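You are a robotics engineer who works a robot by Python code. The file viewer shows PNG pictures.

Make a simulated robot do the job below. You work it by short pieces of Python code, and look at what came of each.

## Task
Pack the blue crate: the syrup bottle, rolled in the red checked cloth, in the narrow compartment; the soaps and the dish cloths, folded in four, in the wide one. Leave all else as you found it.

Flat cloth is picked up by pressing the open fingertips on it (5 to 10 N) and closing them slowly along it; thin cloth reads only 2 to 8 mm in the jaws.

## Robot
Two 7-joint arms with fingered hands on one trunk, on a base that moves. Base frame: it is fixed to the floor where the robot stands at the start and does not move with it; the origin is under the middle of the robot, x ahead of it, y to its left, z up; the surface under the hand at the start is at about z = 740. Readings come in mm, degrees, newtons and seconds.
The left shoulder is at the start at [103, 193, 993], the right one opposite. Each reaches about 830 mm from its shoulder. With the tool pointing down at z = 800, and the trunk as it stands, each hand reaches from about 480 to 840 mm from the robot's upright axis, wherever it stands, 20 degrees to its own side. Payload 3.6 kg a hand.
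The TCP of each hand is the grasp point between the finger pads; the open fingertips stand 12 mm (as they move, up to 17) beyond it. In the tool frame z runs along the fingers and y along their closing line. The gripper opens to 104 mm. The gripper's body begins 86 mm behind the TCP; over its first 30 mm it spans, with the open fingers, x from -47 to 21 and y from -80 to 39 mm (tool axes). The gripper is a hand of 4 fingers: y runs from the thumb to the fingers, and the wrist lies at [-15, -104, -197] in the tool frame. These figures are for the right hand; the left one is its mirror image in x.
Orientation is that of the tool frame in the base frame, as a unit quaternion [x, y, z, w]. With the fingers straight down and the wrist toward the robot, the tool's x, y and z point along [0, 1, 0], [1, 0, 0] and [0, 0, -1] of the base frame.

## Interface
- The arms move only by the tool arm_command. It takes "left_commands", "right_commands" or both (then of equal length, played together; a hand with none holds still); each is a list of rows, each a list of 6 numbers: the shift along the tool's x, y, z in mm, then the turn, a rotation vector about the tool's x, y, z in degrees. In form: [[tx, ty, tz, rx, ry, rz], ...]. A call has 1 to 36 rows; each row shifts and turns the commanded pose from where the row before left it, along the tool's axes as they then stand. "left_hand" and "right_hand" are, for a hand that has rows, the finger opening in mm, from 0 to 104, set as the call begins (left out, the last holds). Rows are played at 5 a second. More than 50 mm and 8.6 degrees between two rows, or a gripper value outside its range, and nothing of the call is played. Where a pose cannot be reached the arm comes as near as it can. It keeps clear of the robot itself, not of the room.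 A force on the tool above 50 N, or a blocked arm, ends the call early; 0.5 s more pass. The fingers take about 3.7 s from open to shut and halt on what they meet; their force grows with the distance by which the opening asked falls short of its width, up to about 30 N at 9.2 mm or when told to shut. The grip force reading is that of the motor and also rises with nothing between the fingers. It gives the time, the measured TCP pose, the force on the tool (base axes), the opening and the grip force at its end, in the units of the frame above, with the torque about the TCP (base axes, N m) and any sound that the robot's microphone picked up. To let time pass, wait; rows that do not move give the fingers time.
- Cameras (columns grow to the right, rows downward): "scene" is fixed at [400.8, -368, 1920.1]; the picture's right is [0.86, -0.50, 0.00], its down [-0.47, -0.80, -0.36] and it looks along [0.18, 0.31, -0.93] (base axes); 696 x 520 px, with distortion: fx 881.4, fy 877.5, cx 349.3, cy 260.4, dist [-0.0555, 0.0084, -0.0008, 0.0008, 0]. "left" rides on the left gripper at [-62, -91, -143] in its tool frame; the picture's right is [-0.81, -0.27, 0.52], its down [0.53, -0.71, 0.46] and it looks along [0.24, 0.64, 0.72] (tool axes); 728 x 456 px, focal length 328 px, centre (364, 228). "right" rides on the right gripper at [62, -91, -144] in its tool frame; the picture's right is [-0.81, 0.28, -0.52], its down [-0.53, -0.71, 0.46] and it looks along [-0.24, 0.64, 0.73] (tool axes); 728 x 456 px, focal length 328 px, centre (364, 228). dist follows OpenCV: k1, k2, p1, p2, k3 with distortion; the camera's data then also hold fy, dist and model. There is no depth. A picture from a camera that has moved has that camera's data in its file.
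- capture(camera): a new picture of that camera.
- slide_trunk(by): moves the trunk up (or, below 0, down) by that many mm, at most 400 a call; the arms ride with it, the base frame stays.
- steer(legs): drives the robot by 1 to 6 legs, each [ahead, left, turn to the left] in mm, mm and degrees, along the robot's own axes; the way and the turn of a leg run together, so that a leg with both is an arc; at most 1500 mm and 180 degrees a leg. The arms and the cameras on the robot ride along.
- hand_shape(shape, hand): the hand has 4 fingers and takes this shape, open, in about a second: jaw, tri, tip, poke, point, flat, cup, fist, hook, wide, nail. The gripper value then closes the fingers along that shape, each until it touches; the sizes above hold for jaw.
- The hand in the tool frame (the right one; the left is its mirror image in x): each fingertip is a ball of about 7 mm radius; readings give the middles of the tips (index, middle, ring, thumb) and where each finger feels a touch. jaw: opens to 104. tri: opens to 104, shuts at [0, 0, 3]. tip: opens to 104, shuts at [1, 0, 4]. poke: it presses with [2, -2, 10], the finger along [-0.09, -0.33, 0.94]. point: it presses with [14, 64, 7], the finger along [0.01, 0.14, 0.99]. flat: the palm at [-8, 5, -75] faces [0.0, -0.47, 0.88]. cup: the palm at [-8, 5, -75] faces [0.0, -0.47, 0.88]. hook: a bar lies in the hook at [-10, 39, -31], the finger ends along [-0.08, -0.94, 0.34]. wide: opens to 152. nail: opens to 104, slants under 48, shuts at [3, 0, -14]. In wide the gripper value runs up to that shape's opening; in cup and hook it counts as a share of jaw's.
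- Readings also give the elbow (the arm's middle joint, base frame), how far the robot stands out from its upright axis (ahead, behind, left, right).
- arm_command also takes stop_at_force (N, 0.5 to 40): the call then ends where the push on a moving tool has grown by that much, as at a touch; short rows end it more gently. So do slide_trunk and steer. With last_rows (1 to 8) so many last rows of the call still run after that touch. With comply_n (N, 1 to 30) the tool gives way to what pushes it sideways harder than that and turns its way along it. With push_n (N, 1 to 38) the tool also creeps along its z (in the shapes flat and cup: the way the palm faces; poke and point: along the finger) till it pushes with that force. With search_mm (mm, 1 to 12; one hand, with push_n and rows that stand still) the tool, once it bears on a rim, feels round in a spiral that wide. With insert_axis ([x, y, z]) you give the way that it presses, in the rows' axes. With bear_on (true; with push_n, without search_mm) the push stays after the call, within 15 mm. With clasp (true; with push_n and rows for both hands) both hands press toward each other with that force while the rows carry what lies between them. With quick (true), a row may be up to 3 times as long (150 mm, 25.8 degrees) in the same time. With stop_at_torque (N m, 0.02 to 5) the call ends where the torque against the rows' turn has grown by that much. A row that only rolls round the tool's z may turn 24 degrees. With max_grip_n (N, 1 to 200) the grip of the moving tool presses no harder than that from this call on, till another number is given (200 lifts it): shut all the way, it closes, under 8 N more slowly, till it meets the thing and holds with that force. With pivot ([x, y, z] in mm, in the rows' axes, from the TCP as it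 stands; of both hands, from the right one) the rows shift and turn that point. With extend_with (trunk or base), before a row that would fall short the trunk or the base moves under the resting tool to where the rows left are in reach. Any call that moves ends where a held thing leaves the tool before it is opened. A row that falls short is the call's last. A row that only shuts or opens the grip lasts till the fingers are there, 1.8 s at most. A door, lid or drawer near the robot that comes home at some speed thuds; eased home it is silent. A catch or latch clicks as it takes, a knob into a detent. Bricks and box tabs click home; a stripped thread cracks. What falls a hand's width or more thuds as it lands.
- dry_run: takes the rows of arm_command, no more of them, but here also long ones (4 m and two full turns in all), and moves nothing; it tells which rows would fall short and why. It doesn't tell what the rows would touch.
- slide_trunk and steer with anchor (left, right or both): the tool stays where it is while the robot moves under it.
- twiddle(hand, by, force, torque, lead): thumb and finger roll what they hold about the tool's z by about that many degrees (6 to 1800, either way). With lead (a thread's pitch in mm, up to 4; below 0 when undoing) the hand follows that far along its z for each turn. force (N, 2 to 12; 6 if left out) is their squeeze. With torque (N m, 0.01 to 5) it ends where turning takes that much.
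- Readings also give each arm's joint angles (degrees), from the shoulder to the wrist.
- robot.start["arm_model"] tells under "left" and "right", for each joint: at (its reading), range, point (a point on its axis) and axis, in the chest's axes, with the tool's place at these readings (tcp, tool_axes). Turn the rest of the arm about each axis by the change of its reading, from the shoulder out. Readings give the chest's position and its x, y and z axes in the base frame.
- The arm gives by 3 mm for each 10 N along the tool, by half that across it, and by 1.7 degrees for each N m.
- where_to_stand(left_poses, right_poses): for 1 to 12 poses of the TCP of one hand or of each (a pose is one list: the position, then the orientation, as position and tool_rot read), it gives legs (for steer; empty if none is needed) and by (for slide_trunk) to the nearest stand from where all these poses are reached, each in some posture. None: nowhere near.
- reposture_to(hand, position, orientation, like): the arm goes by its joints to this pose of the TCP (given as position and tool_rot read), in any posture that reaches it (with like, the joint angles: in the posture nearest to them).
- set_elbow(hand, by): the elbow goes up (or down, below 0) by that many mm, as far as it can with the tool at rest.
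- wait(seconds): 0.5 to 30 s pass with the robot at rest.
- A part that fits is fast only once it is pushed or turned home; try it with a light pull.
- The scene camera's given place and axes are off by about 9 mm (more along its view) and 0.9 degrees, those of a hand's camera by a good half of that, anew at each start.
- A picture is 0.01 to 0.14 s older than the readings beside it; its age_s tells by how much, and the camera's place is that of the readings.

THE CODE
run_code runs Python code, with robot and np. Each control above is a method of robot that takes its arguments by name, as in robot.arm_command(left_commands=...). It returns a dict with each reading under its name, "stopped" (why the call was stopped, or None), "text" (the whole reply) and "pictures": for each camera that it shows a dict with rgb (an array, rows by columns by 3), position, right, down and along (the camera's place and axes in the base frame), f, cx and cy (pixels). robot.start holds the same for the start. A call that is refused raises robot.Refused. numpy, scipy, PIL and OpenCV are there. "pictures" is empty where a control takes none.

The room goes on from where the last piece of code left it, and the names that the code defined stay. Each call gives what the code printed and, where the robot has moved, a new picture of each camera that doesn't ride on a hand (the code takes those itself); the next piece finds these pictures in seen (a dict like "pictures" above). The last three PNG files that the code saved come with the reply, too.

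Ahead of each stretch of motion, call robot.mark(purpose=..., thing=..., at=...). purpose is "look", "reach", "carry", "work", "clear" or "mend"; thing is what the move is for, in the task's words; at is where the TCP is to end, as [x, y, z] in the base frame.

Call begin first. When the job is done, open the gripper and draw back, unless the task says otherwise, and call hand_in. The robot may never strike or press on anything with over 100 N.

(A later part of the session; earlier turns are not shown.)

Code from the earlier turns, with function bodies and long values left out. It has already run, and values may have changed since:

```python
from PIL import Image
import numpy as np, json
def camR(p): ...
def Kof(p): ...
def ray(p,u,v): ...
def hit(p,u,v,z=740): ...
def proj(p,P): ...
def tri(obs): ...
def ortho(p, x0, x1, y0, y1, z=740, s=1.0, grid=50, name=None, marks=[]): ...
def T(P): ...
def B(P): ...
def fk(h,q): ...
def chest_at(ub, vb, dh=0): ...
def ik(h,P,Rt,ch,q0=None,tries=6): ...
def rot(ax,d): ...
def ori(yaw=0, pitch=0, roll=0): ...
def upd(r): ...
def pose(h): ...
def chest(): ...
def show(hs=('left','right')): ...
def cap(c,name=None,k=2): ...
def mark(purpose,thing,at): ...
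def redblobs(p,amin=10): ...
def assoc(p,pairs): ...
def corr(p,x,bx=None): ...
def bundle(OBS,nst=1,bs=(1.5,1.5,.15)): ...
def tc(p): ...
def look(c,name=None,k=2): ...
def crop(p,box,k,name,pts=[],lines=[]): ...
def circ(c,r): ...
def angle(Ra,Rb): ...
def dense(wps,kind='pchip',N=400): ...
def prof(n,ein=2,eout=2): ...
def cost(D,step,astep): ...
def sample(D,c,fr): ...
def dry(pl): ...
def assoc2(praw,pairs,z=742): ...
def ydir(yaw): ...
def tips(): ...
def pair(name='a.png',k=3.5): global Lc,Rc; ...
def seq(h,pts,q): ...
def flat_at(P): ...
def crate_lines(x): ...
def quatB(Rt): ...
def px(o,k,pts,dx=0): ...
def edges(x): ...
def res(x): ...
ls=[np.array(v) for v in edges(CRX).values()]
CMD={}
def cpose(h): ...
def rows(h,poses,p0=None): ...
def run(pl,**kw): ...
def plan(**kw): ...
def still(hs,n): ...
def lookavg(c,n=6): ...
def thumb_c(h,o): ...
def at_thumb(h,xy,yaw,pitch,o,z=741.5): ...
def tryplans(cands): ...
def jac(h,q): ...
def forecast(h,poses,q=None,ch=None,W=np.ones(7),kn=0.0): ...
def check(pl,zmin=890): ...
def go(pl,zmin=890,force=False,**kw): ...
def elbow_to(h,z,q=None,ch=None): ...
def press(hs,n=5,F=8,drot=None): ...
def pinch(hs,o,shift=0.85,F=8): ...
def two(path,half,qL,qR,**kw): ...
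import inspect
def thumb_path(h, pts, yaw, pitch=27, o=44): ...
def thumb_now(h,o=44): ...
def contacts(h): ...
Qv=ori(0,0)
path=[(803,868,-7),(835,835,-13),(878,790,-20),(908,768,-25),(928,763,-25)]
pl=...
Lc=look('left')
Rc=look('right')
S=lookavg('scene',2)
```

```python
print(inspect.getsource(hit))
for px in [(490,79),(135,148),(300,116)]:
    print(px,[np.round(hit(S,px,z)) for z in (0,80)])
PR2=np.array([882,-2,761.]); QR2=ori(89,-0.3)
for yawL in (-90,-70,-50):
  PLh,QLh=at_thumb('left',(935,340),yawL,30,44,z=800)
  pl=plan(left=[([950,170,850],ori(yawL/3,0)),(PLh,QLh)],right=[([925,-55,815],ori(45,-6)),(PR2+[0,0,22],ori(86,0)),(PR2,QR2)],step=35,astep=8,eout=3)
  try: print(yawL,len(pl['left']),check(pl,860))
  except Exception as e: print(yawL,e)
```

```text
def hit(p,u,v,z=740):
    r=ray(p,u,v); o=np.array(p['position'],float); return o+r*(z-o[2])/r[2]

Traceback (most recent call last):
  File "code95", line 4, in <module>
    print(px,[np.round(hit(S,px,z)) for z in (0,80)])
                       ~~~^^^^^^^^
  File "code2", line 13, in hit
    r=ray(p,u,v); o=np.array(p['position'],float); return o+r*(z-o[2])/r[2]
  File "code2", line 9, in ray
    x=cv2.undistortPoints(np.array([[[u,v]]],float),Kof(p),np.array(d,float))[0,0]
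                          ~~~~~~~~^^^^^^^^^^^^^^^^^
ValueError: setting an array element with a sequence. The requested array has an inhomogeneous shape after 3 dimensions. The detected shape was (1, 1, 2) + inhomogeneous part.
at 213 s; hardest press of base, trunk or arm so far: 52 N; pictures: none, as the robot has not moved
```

```python
for px in [(490,79),(135,148),(300,116)]:
    print(px,[np.round(hit(S,*px,z)) for z in (0,80)])
PR2=np.array([882,-2,761.]); QR2=ori(89,-0.3)
for yawL in (-90,-70,-50):
  PLh,QLh=at_thumb('left',(935,340),yawL,30,44,z=800)
  pl=plan(left=[([950,170,850],ori(yawL/3,0)),(PLh,QLh)],right=[([925,-55,815],ori(45,-6)),(PR2+[0,0,22],ori(86,0)),(PR2,QR2)],step=35,astep=8,eout=3)
  try: print(yawL,len(pl['left']),check(pl,860))
  except Exception as e: print(yawL,e)
```

```text
(490, 79) [array([1111.,  926.,    0.]), array([1085.,  877.,   80.])]
(135, 148) [array([190., 932.,  -0.]), array([203., 883.,  80.])]
(300, 116) [array([612., 928.,   0.]), array([607., 879.,  80.])]
-90 left forecast: margins [42.1 39.8 69.  -9.5 44.   5.5 67.7] elbow zmin 932 j2max 47 end (array([ 114.3,   35. ,  -41.7,   25.6,  114.7, -108.9,  -90.6]), array([640.6, 382.1, 954.6]), array([911.6, 483.4, 963.8]))
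-70 14 {'left': (array([111.3,  40.4, -48.7,  31. , 124.3, -86.6, -84.6]), array([623.1, 404.6, 942.5]), array([895.7, 502.1, 945.2])), 'right': (array([119.7,  26.2, -82.4,  69.3, 109.9, -66.7, -52.5]), array([ 662.7, -278. ,  958.2]), array([ 895.3, -105.7,  958.8]))}
-50 14 {'left': (array([ 99.1,  56. , -49.6,  65.5, 124.5, -55.1, -62.6]), array([554.6, 465.9, 919.9]), array([842.6, 478.9, 945.3])), 'right': (array([119.7,  26.2, -82.4,  69.3, 109.9, -66.7, -52.5]), array([ 662.7, -278. ,  958.2]), array([ 895.3, -105.7,  958.8]))}
at 213 s; hardest press of base, trunk or arm so far: 52 N; pictures: none, as the robot has not moved
```

```python
PLh,QLh=at_thumb('left',(925,345),-58,30,44,z=800)
pl=plan(left=[([945,170,850],ori(-20,0)),(PLh,QLh)],right=[([925,-55,815],ori(45,-6)),(PR2+[0,0,22],ori(86,0)),(PR2,QR2)],step=35,astep=8,eout=3)
mark('reach','green dish cloth',PR2)
go(pl,zmin=860); tips()
Lc=lookavg('left',2);Rc=lookavg('right',2)
Image.fromarray(np.vstack([Lc['rgb'],Rc['rgb']])).resize((1092,1368)).save('b.png')
mk=contacts('right'); print(np.round(mk,1))
ortho(Rc,770,1000,-160,170,z=744,s=3,marks=mk,name='c.png')
S=lookavg('scene',2)
ortho(S,760,1120,-190,400,s=2.2,name='a.png');
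```

```text
>> left joints allow a turn about the tool's z of: [20.0, -40.0] | right joints allow a turn about the tool's z of: [200.0, -40.0] | hardest press of base, trunk or arm so far: 52 N | stops so far: 1
t 215.9 stopped None base [269.6, -51.3, -17.0] chest [ 358.2   28.2 1009.8]
  left [939.9 326.8 827. ] z [ 26. -43. -87.] y [ 46. -73.  50.] F [-0.6  0.6 -0.8] open 45.4 grip 0.0 q [100.   52.8 -46.4  57.9 125.8 -66.9 -69.9] elb [567.5 455.8 919. ]
  right [881.9  -1.8 760.9] z [  -0.   -1. -100.] y [  2. 100.  -1.] F [ 0.1 -0.1 -0.1] open 44.3 grip 0.0 q [119.4  26.2 -81.9  69.5 109.3 -66.8 -51.9] elb [ 662.1 -277.6  957. ]
   forecast left [100.9  53.3 -48.3  57.9 127.2 -66.3 -70.4] [567.  456.7 921. ]
   forecast right [119.7  26.2 -82.4  69.3 109.9 -66.7 -52.5] [ 662.7 -278.   958.2]
[[-6.7, 30.1, 4.1], [11.8, 29.9, 3.8], [28.3, 30.1, 0.5], [0.1, -30.2, 3.7]] [[6.0, 28.7, 3.7], [-10.8, 29.6, 3.8], [-27.6, 29.6, 1.2], [-0.1, -29.8, 2.6]]
[[876.5  27.  757. ]
 [893.3  27.5 756.9]
 [910.1  27.1 759.5]
 [881.3 -31.7 758.5]]
at 216 s; hardest press of base, trunk or arm so far: 52 N; pictures: scene, b.png, c.png, a.png
```

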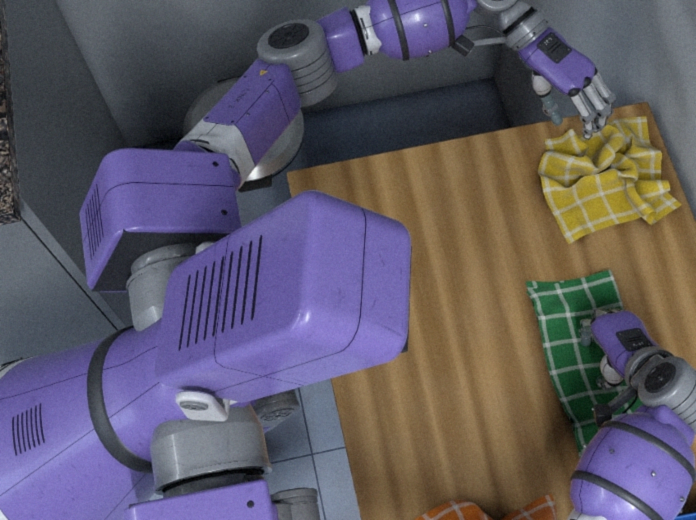

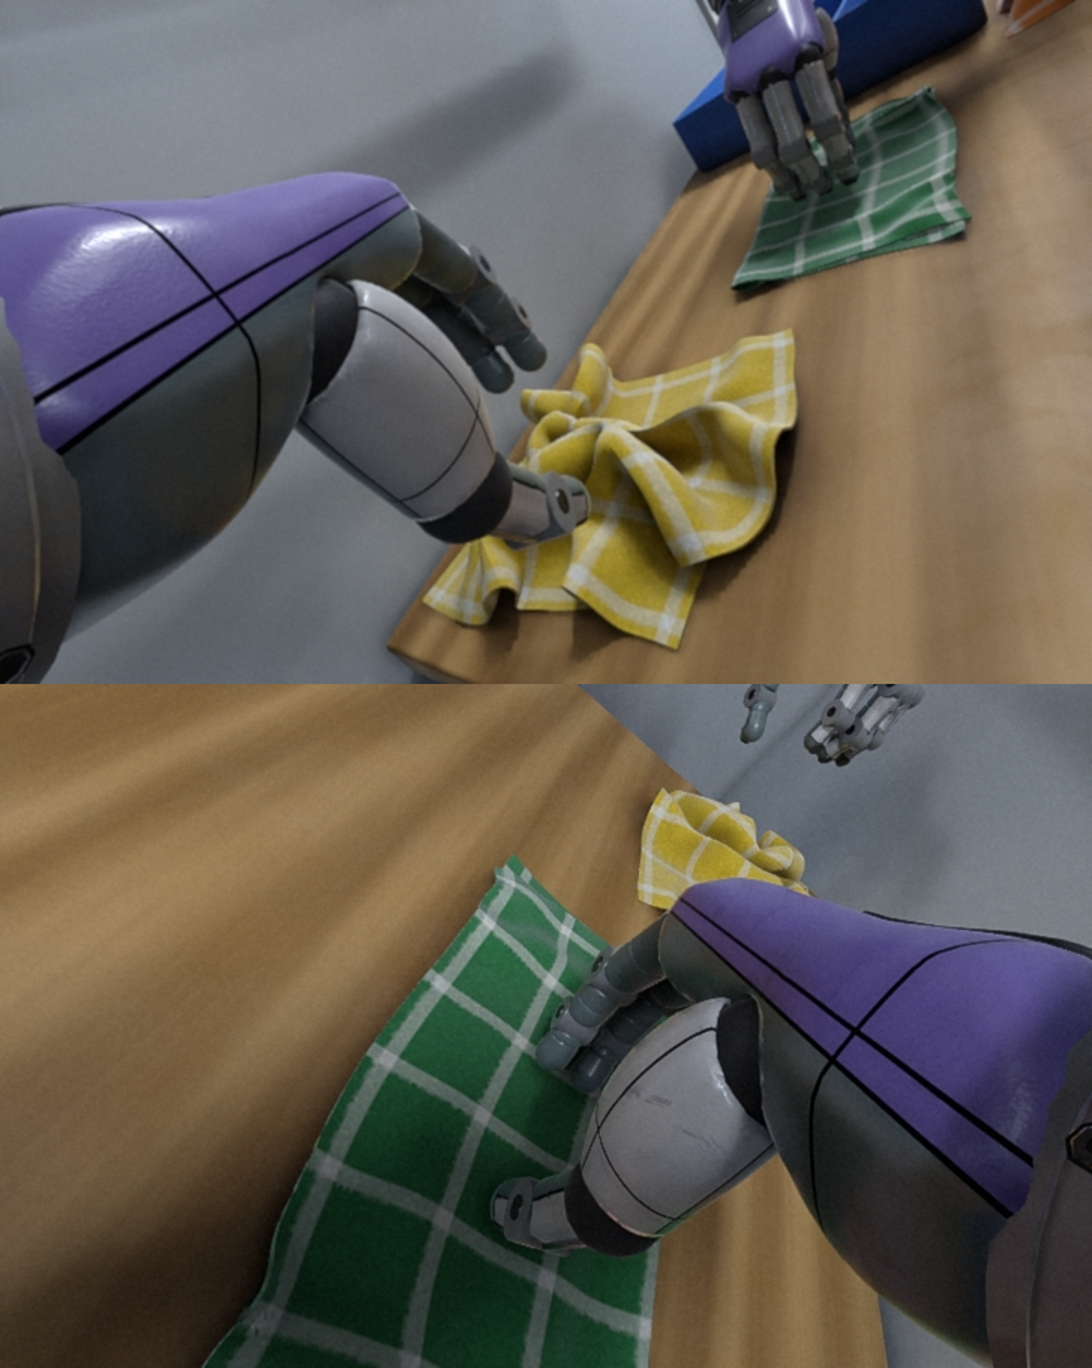

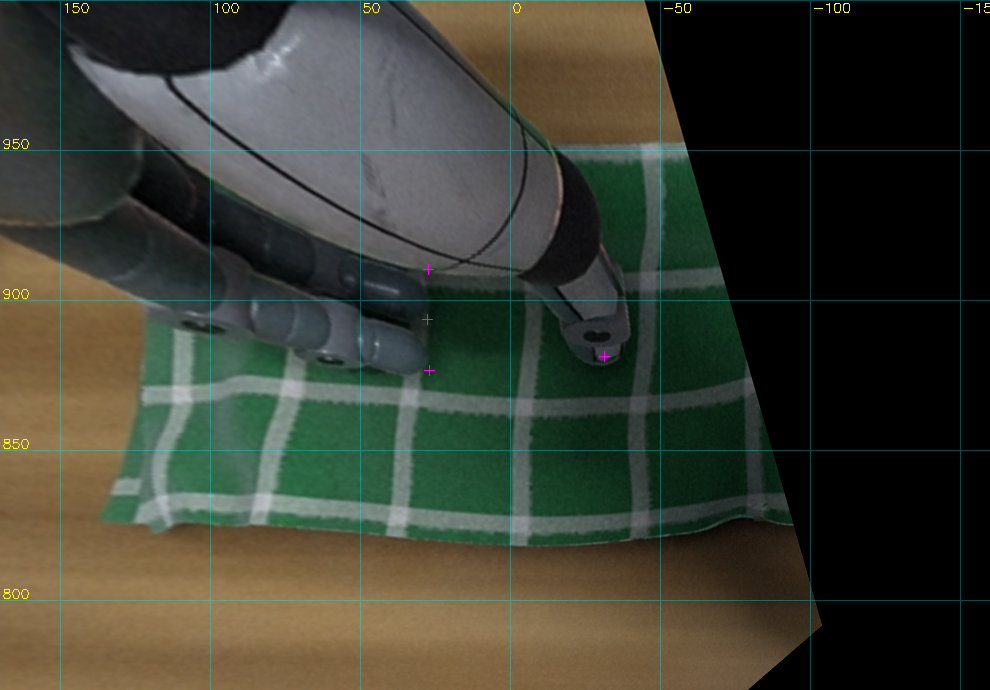

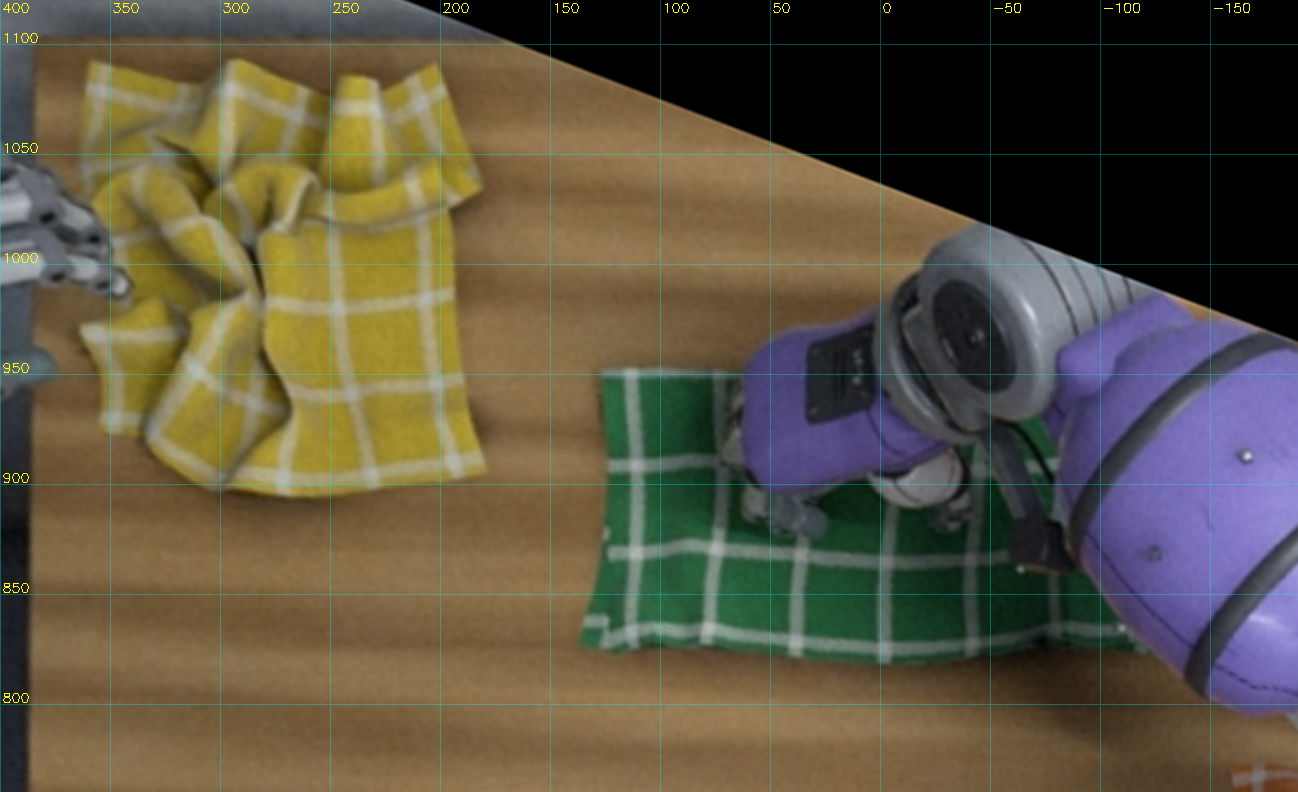

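```python
mark('work','green dish cloth',[882,-2,753])
press(['right'],n=6,F=9)
pinch(['right'],44,shift=0.0,F=9)
Lc=lookavg('left',2);Rc=lookavg('right',2)
Image.fromarray(np.vstack([Lc['rgb'],Rc['rgb']])).resize((1092,1368)).save('b.png')
S=lookavg('scene',2)
ortho(S,760,1020,-190,190,s=3,name='a.png');
```

```text
t 217.5 stopped None base [269.6, -51.3, -17.0] chest [ 357.6   28.1 1009.9]
  right [882.   -1.6 753.1] z [   0.    0. -100.] y [  3. 100.   0.] F [-0.6 -1.2  9.2] open 42.8 grip 0.1 q [118.2  26.2 -81.6  69.2 108.8 -66.  -52.5] elb [ 661.1 -277.8  952. ]
t 221.7 stopped None base [269.6, -51.3, -17.0] chest [ 357.6   28.1 1009.9]
  right [882.1  -1.9 753.6] z [   0.   -1. -100.] y [  2. 100.  -1.] F [-1.1 -1.9  9.3] open 0.0 grip 30.0 q [118.4  25.9 -81.6  69.  108.7 -66.5 -52.8] elb [ 661.8 -276.6  953. ]
[[-6.7, 30.1, 4.1], [11.8, 29.9, 3.8], [28.3, 30.1, 0.5], [0.1, -30.2, 3.7]] [[6.1, 4.8, 4.5], [-9.3, 5.0, 4.2], [-28.4, 0.0, 1.0], [0.0, -11.0, 4.4]]
at 222 s; hardest press of base, trunk or arm so far: 52 N; pictures: scene, b.png, a.png
```

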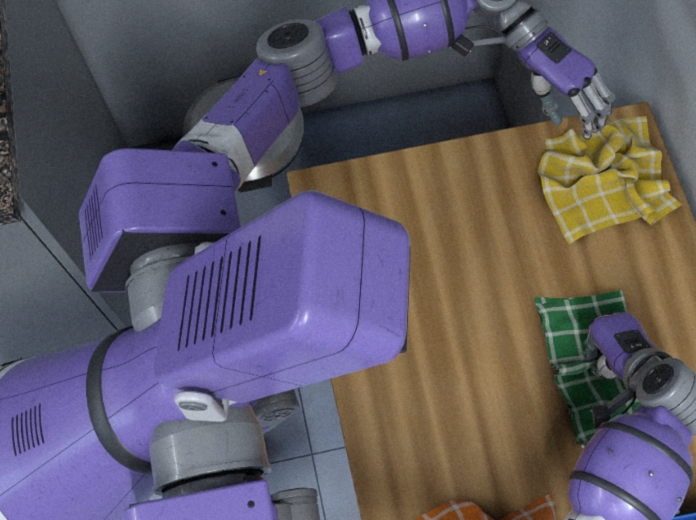

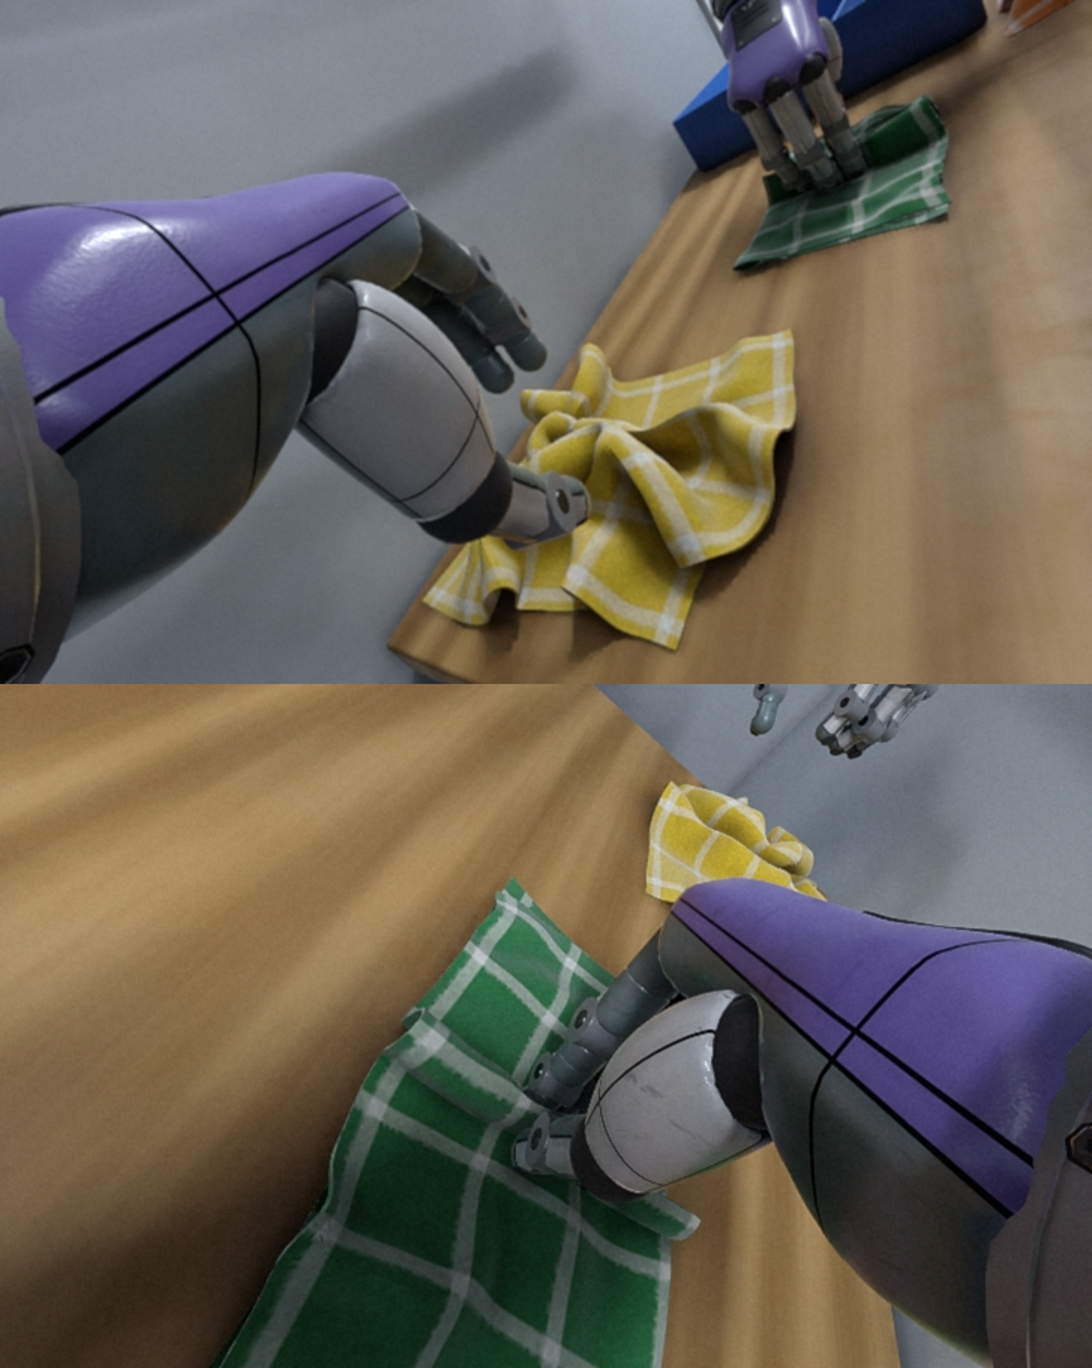

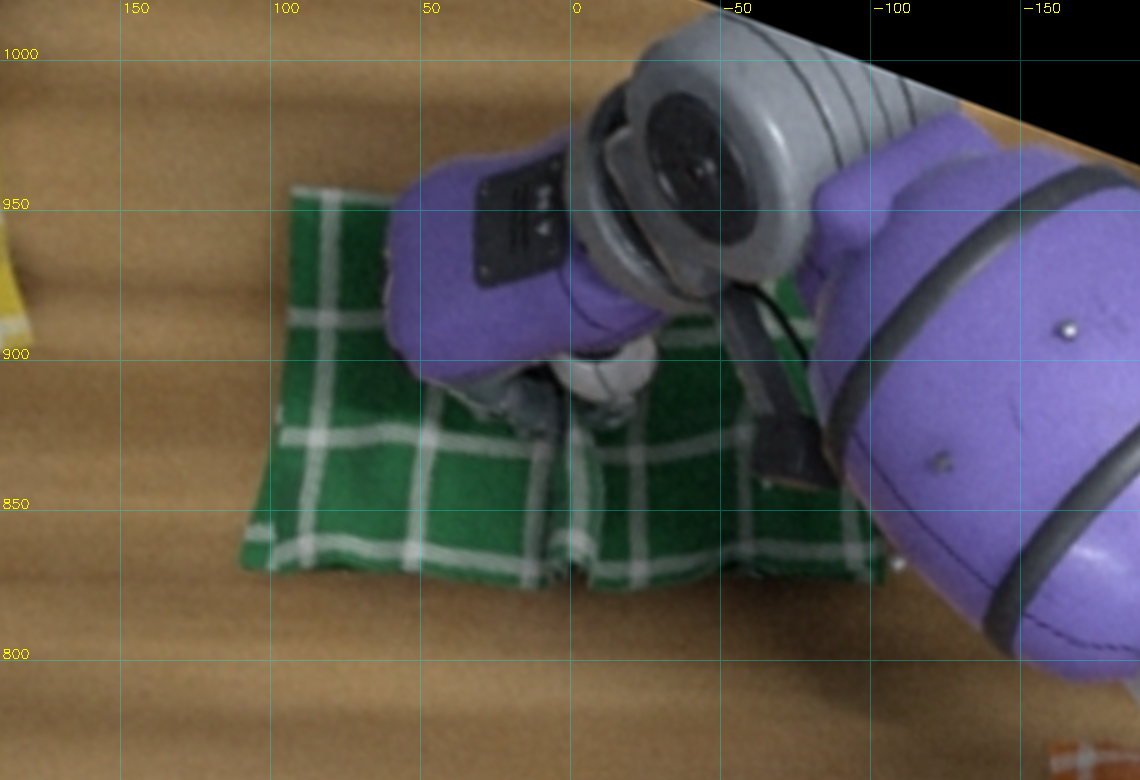

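```python
P,Q=pose('right'); CMD['right']=(P-[0,0,3.5],Q)
mark('carry','green dish cloth',[882,-3,890])
pl=plan(right=[([882,-3,810],ori(89,0)),([882,-3,890],ori(89,0))],step=30)
go(pl,zmin=860)
Lc=lookavg('left',2);Rc=lookavg('right',2)
Image.fromarray(np.vstack([Lc['rgb'],Rc['rgb']])).resize((1092,1368)).save('b.png')
crop(Lc,(440,0,700,220),4,'a.png');
```

```text
>> right joints allow a turn about the tool's z of: [190.0, -40.0] | hardest press of base, trunk or arm so far: 52 N | stops so far: 1
t 223.6 stopped None base [269.6, -51.3, -17.0] chest [ 358.3   28.2 1010.1]
  right [882.6  -2.6 888.8] z [  -1.    0. -100.] y [  2. 100.   0.] F [ 0.4 -0.4 -0.3] open 0.0 grip 30.5 q [130.3  24.4 -76.2  66.2 113.2 -79.  -46.9] elb [ 668.  -269.5 1017. ]
   forecast right [131.2  24.8 -77.5  66.6 114.1 -78.2 -47.1] [ 666.1 -271.2 1020.1]
at 224 s; hardest press of base, trunk or arm so far: 52 N; pictures: scene, b.png, a.png
```

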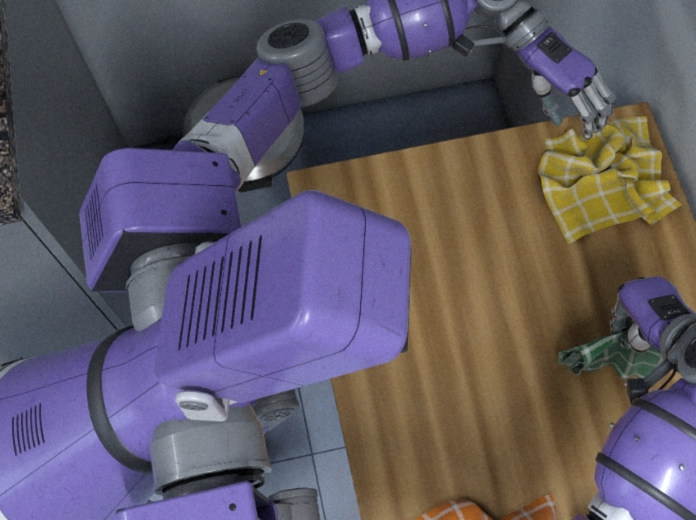

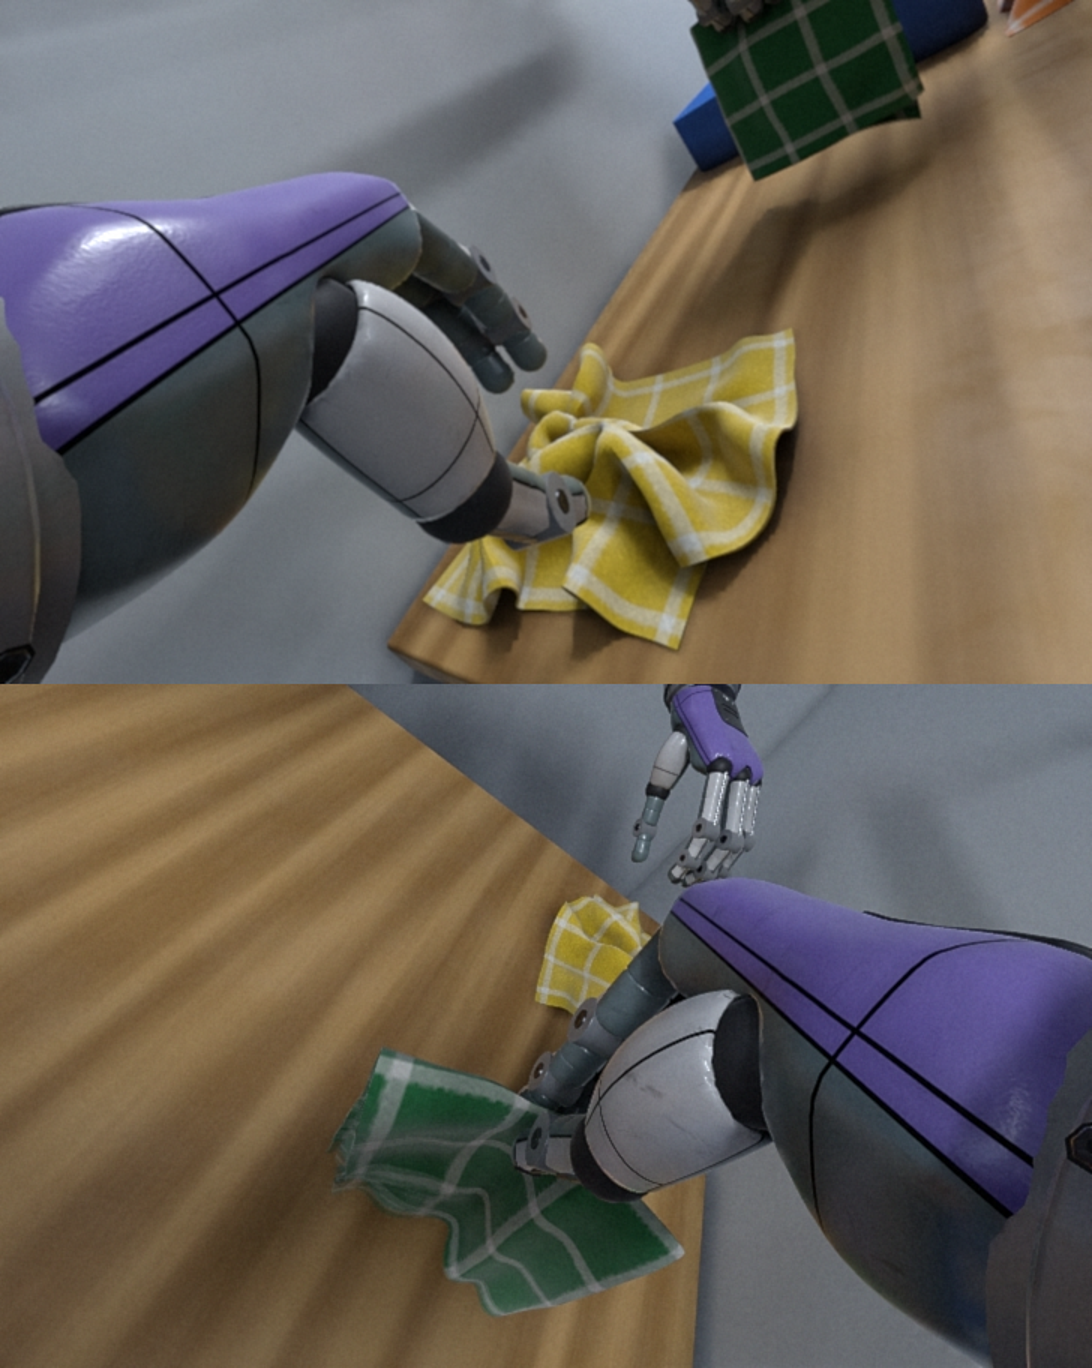

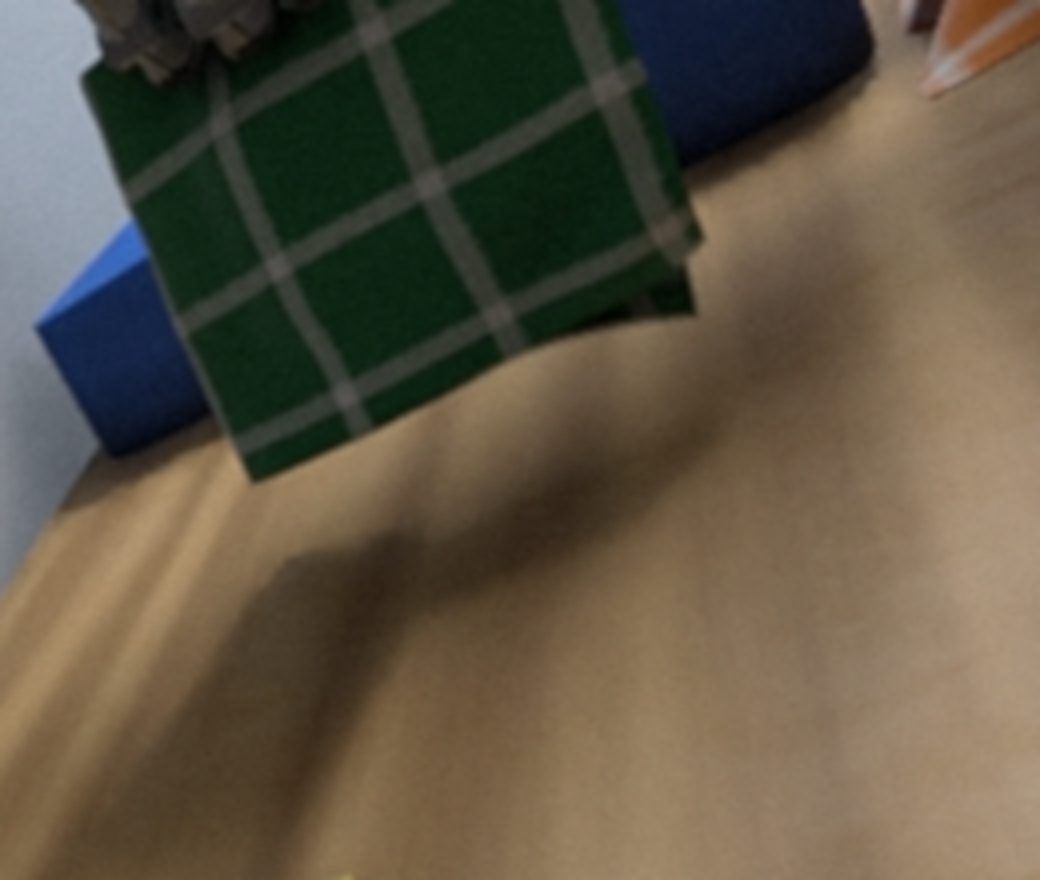

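```python
def crate_path(vc=-410,zf=744):
    return [([1030,vc+10,950],ori(-3,14)),([1042,vc,900],ori(-3,14)),([1042,vc,zf+128],ori(-3,14))]
pl=plan(right=[([895,-50,945],ori(68,3)),([935,-220,962],ori(25,8))]+crate_path(),step=42,astep=8,eout=3)
print(len(pl['right']),check(pl,860))
F=forecast('right',pl['right'])
for f,p in zip(F,pl['right']): print(np.round(p[0]),np.round(f[0]),np.round(f[1]),np.round(f[2]))
print(robot.dry_run(right_commands=rows('right',pl['right']))['text'])
```

```text
18 {'right': (array([129.5,  46.3, -82.5,  43.4,  84.9, -45.6,  -0.6]), array([ 608.2, -371.3, 1007.7]), array([ 892.3, -417.2, 1038.1]))}
[883.  -7. 898.] [131.  26. -76.  68. 113. -78. -44.] [ 664. -277. 1021.] [ 892. -114. 1095.]
[886. -17. 915.] [133.  28. -76.  70. 112. -77. -39.] [ 659. -288. 1028.] [ 885. -127. 1110.]
[891. -35. 936.] [135.  32. -76.  73. 111. -75. -32.] [ 650. -305. 1038.] [ 874. -146. 1129.]
[896. -55. 946.] [136.  35. -76.  76. 109. -72. -25.] [ 639. -323. 1042.] [ 864. -167. 1138.]
[902. -80. 951.] [137.  39. -77.  79. 106. -70. -18.] [ 627. -342. 1044.] [ 853. -189. 1141.]
[ 908. -107.  955.] [138.  43. -78.  81. 103. -68. -12.] [ 614. -359. 1045.] [ 843. -211. 1143.]
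[ 914. -137.  958.] [139.  47. -79.  83. 100. -67.  -6.] [ 601. -374. 1046.] [ 834. -233. 1144.]
[ 921. -169.  960.] [139.  50. -80.  84.  96. -66.  -1.] [ 588. -387. 1047.] [ 827. -255. 1145.]
[ 930. -205.  962.] [140.  53. -81.  84.  92. -65.   4.] [ 577. -397. 1046.] [ 823. -279. 1144.]
[ 943. -243.  962.] [140.  55. -82.  81.  89. -64.   7.] [ 570. -404. 1045.] [ 824. -304. 1141.]
[ 959. -280.  961.] [140.  55. -82.  77.  86. -62.   9.] [ 568. -406. 1044.] [ 830. -328. 1137.]
[ 977. -316.  960.] [140.  55. -83.  72.  84. -60.  10.] [ 570. -404. 1043.] [ 840. -351. 1133.]
[ 997. -351.  958.] [140.  53. -83.  64.  82. -58.   9.] [ 577. -398. 1043.] [ 853. -373. 1128.]
[1018. -385.  954.] [139.  50. -83.  54.  82. -56.   7.] [ 591. -385. 1043.] [ 870. -396. 1121.]
[1038. -407.  932.] [136.  45. -82.  42.  84. -52.  -1.] [ 609. -367. 1035.] [ 888. -414. 1098.]
[1042. -410.  902.] [133.  45. -82.  41.  85. -49.  -2.] [ 611. -367. 1022.] [ 892. -417. 1068.]
[1042. -410.  882.] [131.  46. -82.  43.  85. -47.  -1.] [ 609. -370. 1012.] [ 892. -417. 1048.]
[1042. -410.  872.] [130.  46. -82.  43.  85. -46.  -1.] [ 608. -371. 1008.] [ 892. -417. 1038.]
every row is in reach
right fingertips at the last pose, as now bent (base frame): [[883.0, -693.0, 867.0], [878.0, -707.0, 867.0], [866.0, -723.0, 870.0], [868.0, -694.0, 864.0]]
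at 226 s; hardest press of base, trunk or arm so far: 52 N; pictures: scene
```

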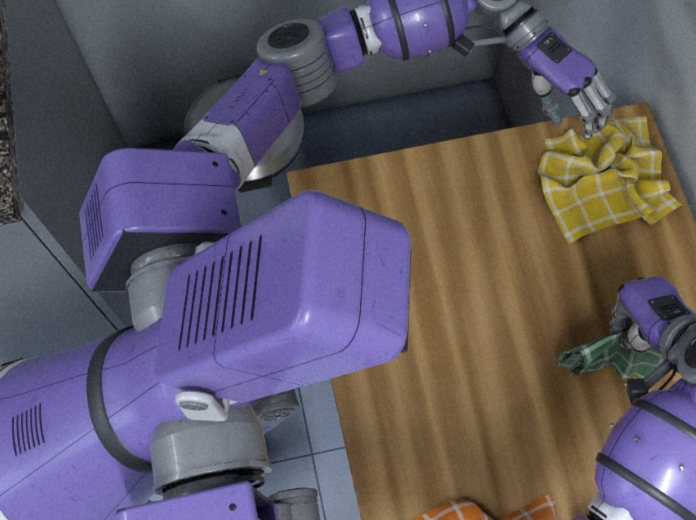

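```python
pl=plan(right=[([895,-50,945],ori(68,3)),([935,-220,962],ori(25,8)),([1018,-392,958],ori(-2,11)),([1032,-410,930],ori(-3,12))],step=42,astep=8,eout=3)
mark('carry','green dish cloth',[1032,-410,930])
go(pl,zmin=860)
Rc=lookavg('right',2)
crop(Rc,(0,0,728,456),2,'a.png',lines=ls);
```

```text
>> right joints allow a turn about the tool's z of: [60.0, -10.0] | hardest press of base, trunk or arm so far: 52 N | stops so far: 1
t 229.5 stopped None base [269.6, -51.3, -17.0] chest [ 358.3   28.2 1009.9]
  right [1031.6 -409.5  928.9] z [ 20.  -2. -98.] y [98. -5. 20.] F [ 0.4 -0.2 -0.3] open 0.0 grip 30.1 q [136.7  44.4 -82.7  40.4  84.8 -54.8  -1.8] elb [ 612.1 -363.9 1038. ]
   forecast right [136.6  44.6 -82.3  40.4  85.2 -54.5  -2.3] [ 610.9 -364.5 1037.5]
at 230 s; hardest press of base, trunk or arm so far: 52 N; pictures: scene, a.png
```

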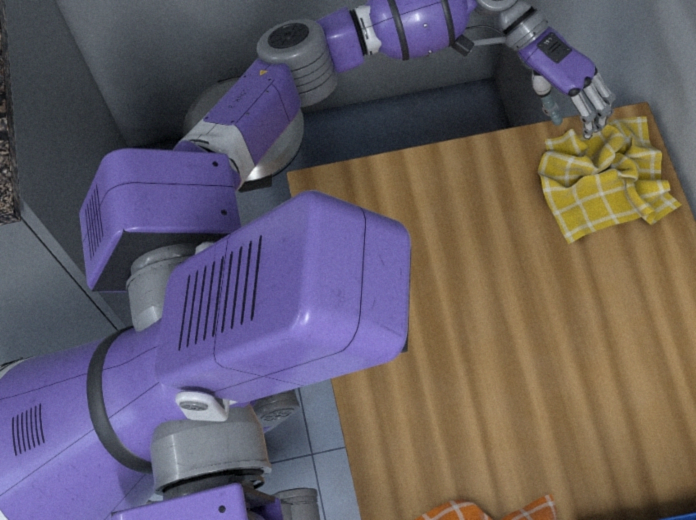

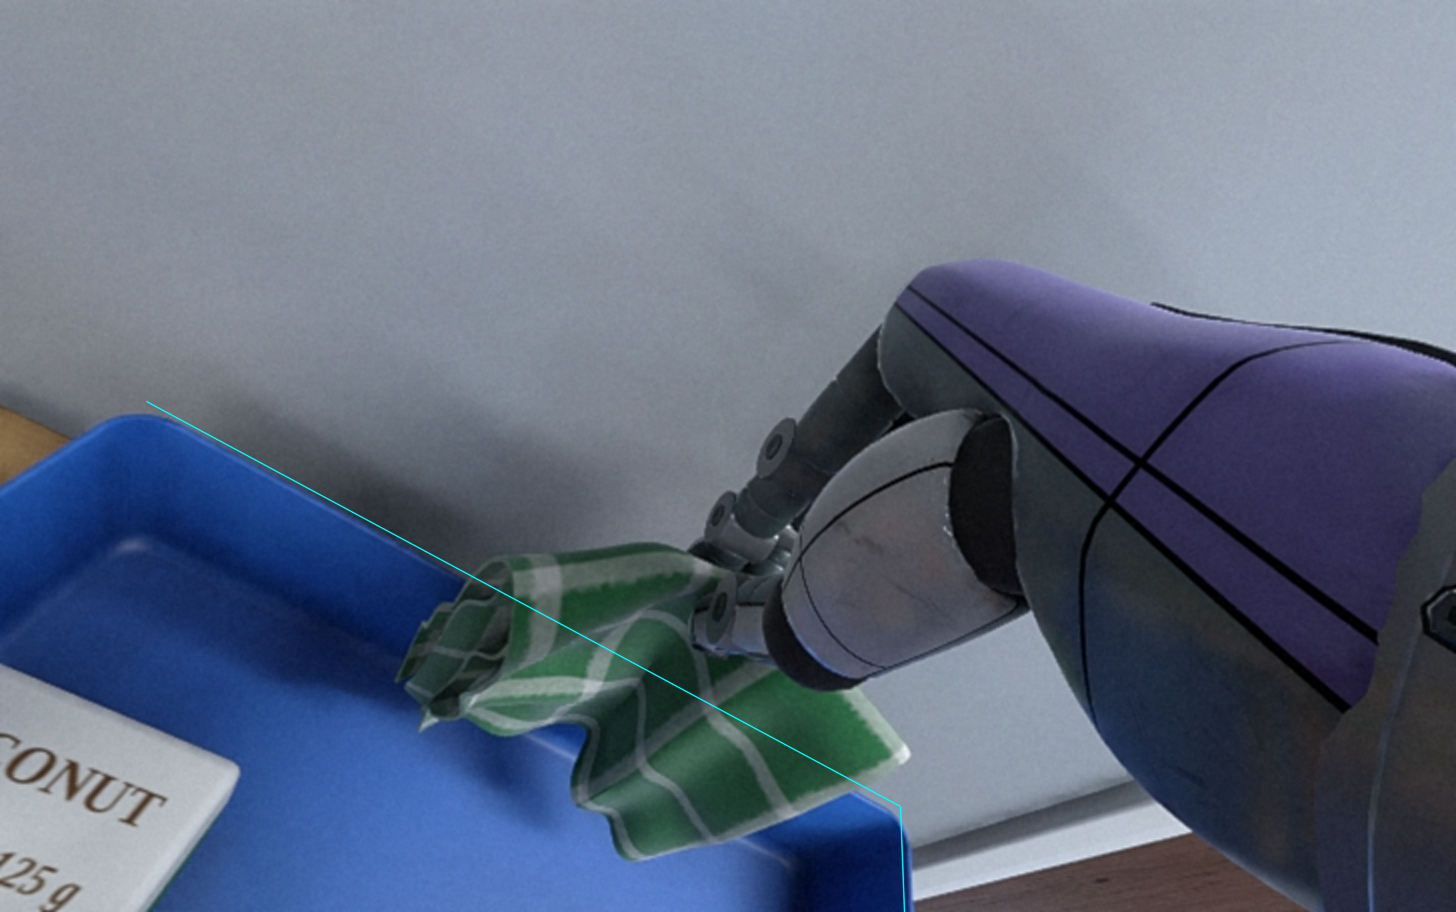

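```python
for px in [(398,682),(422,728),(630,858),(580,800),(520,735)]:
    print(px,[np.round(hit(Rc,px[0]/2,px[1]/2,z)) for z in (805,815)])
for px in [(130,545),(790,860),(540,745)]: print('floor',np.round(hit(Rc,px[0]/2,px[1]/2,744)))
print('soap',np.round(hit(Rc,240/2,770/2,802)))
```

```text
(398, 682) [array([1029., -356.,  805.]), array([1024., -355.,  815.])]
(422, 728) [array([1018., -370.,  805.]), array([1014., -369.,  815.])]
(630, 858) [array([1003., -457.,  805.]), array([ 999., -452.,  815.])]
(580, 800) [array([1015., -432.,  805.]), array([1011., -428.,  815.])]
(520, 735) [array([1028., -403.,  805.]), array([1023., -400.,  815.])]
floor [1065. -245.  744.]
floor [1048. -576.  744.]
floor [1054. -428.  744.]
soap [ 990. -329.  802.]
at 230 s; hardest press of base, trunk or arm so far: 52 N; pictures: none, as the robot has not moved
```

```python
def lay_path(vc,zf,u0=1045,u1=942):
    d=lambda u:(u-1030)*-0.05
    pts=[(u0,zf+140,12),(u0-7,zf+119,11),(u0-38,zf+86,7),(u1+24,zf+48,0),(u1,zf+31,-5)]
    return [([u,vc+d(u),z],ori(-3,p)) for u,z,p in pts]
pl=plan(right=lay_path(-412,744),step=24,eout=3)
mark('carry','green dish cloth',pl['right'][-1][0])
go(pl,zmin=860)
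Rc=lookavg('right',2)
crop(Rc,(0,0,728,456),2,'a.png',lines=ls);
```

```text
>> right joints allow a turn about the tool's z of: [90.0, -30.0] | hardest press of base, trunk or arm so far: 52 N | stops so far: 1
t 232.5 stopped None base [269.6, -51.3, -17.0] chest [ 358.1   28.1 1010.2]
  right [ 940.2 -407.6  774.4] z [  -9.    1. -100.] y [99. -5. -9.] F [-0.2 -0.3  0.1] open 0.0 grip 29.5 q [124.8  57.3 -88.   62.3  83.9 -57.2   9.4] elb [ 564.1 -412.1  988. ]
   forecast right [124.9  57.1 -88.   62.   84.  -57.    9. ] [ 565.1 -411.8  988. ]
at 233 s; hardest press of base, trunk or arm so far: 52 N; pictures: scene, a.png
```

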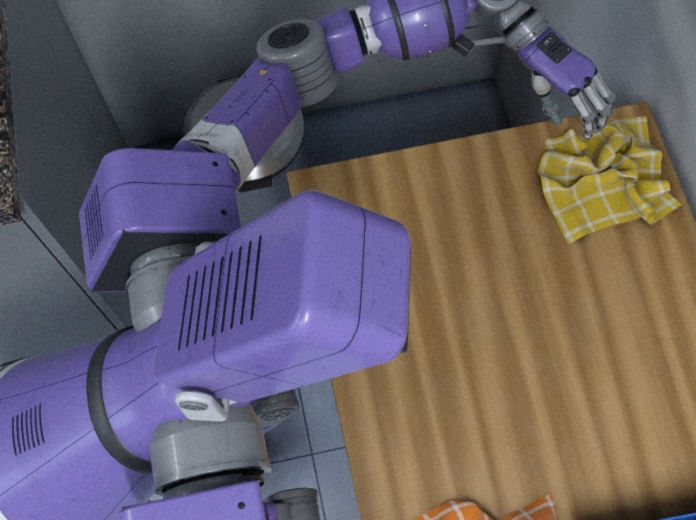

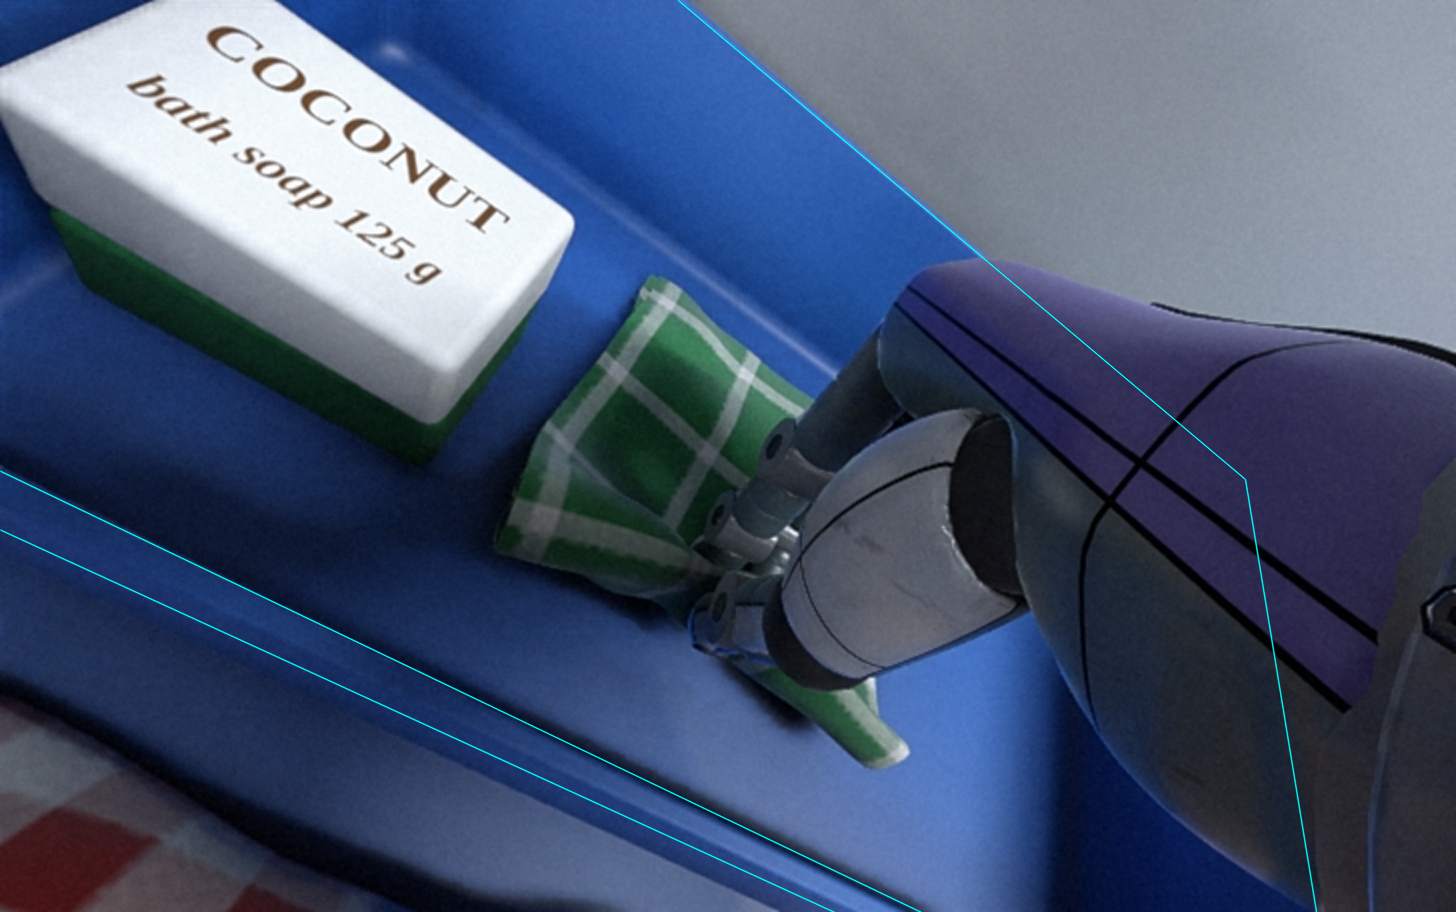

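```python
pl=plan(right=[([937,-407,779],ori(-3,-5)),([932,-407,800],ori(-3,-5)),([930,-400,860],ori(-3,-8))],n=9,ein=5)
mark('clear','green dish cloth',pl['right'][-1][0])
go(pl,zmin=860,rh=34)
Rc=lookavg('right',2)
crop(Rc,(0,0,728,456),2,'a.png',lines=ls);
ortho(Rc,870,1090,-580,-220,z=750,s=3,name='b.png');
```

```text
>> right joints allow a turn about the tool's z of: [90.0, -40.0] | hardest press of base, trunk or arm so far: 52 N | stops so far: 1
t 234.8 stopped None base [269.6, -51.3, -17.0] chest [ 358.4   28.1 1009.2]
  right [ 929.4 -399.3  859.6] z [-14.   1. -99.] y [ 99.  -6. -14.] F [-0.5 -0.1 -0.1] open 35.9 grip 0.1 q [135.4  56.2 -87.7  62.3  84.9 -70.9   9.4] elb [ 567.4 -409.  1023. ]
   forecast right [134.6  56.2 -86.5  61.8  84.7 -70.9   8.7] [ 567.8 -408.6 1022.3]
at 235 s; hardest press of base, trunk or arm so far: 52 N; pictures: scene, a.png, b.png
```

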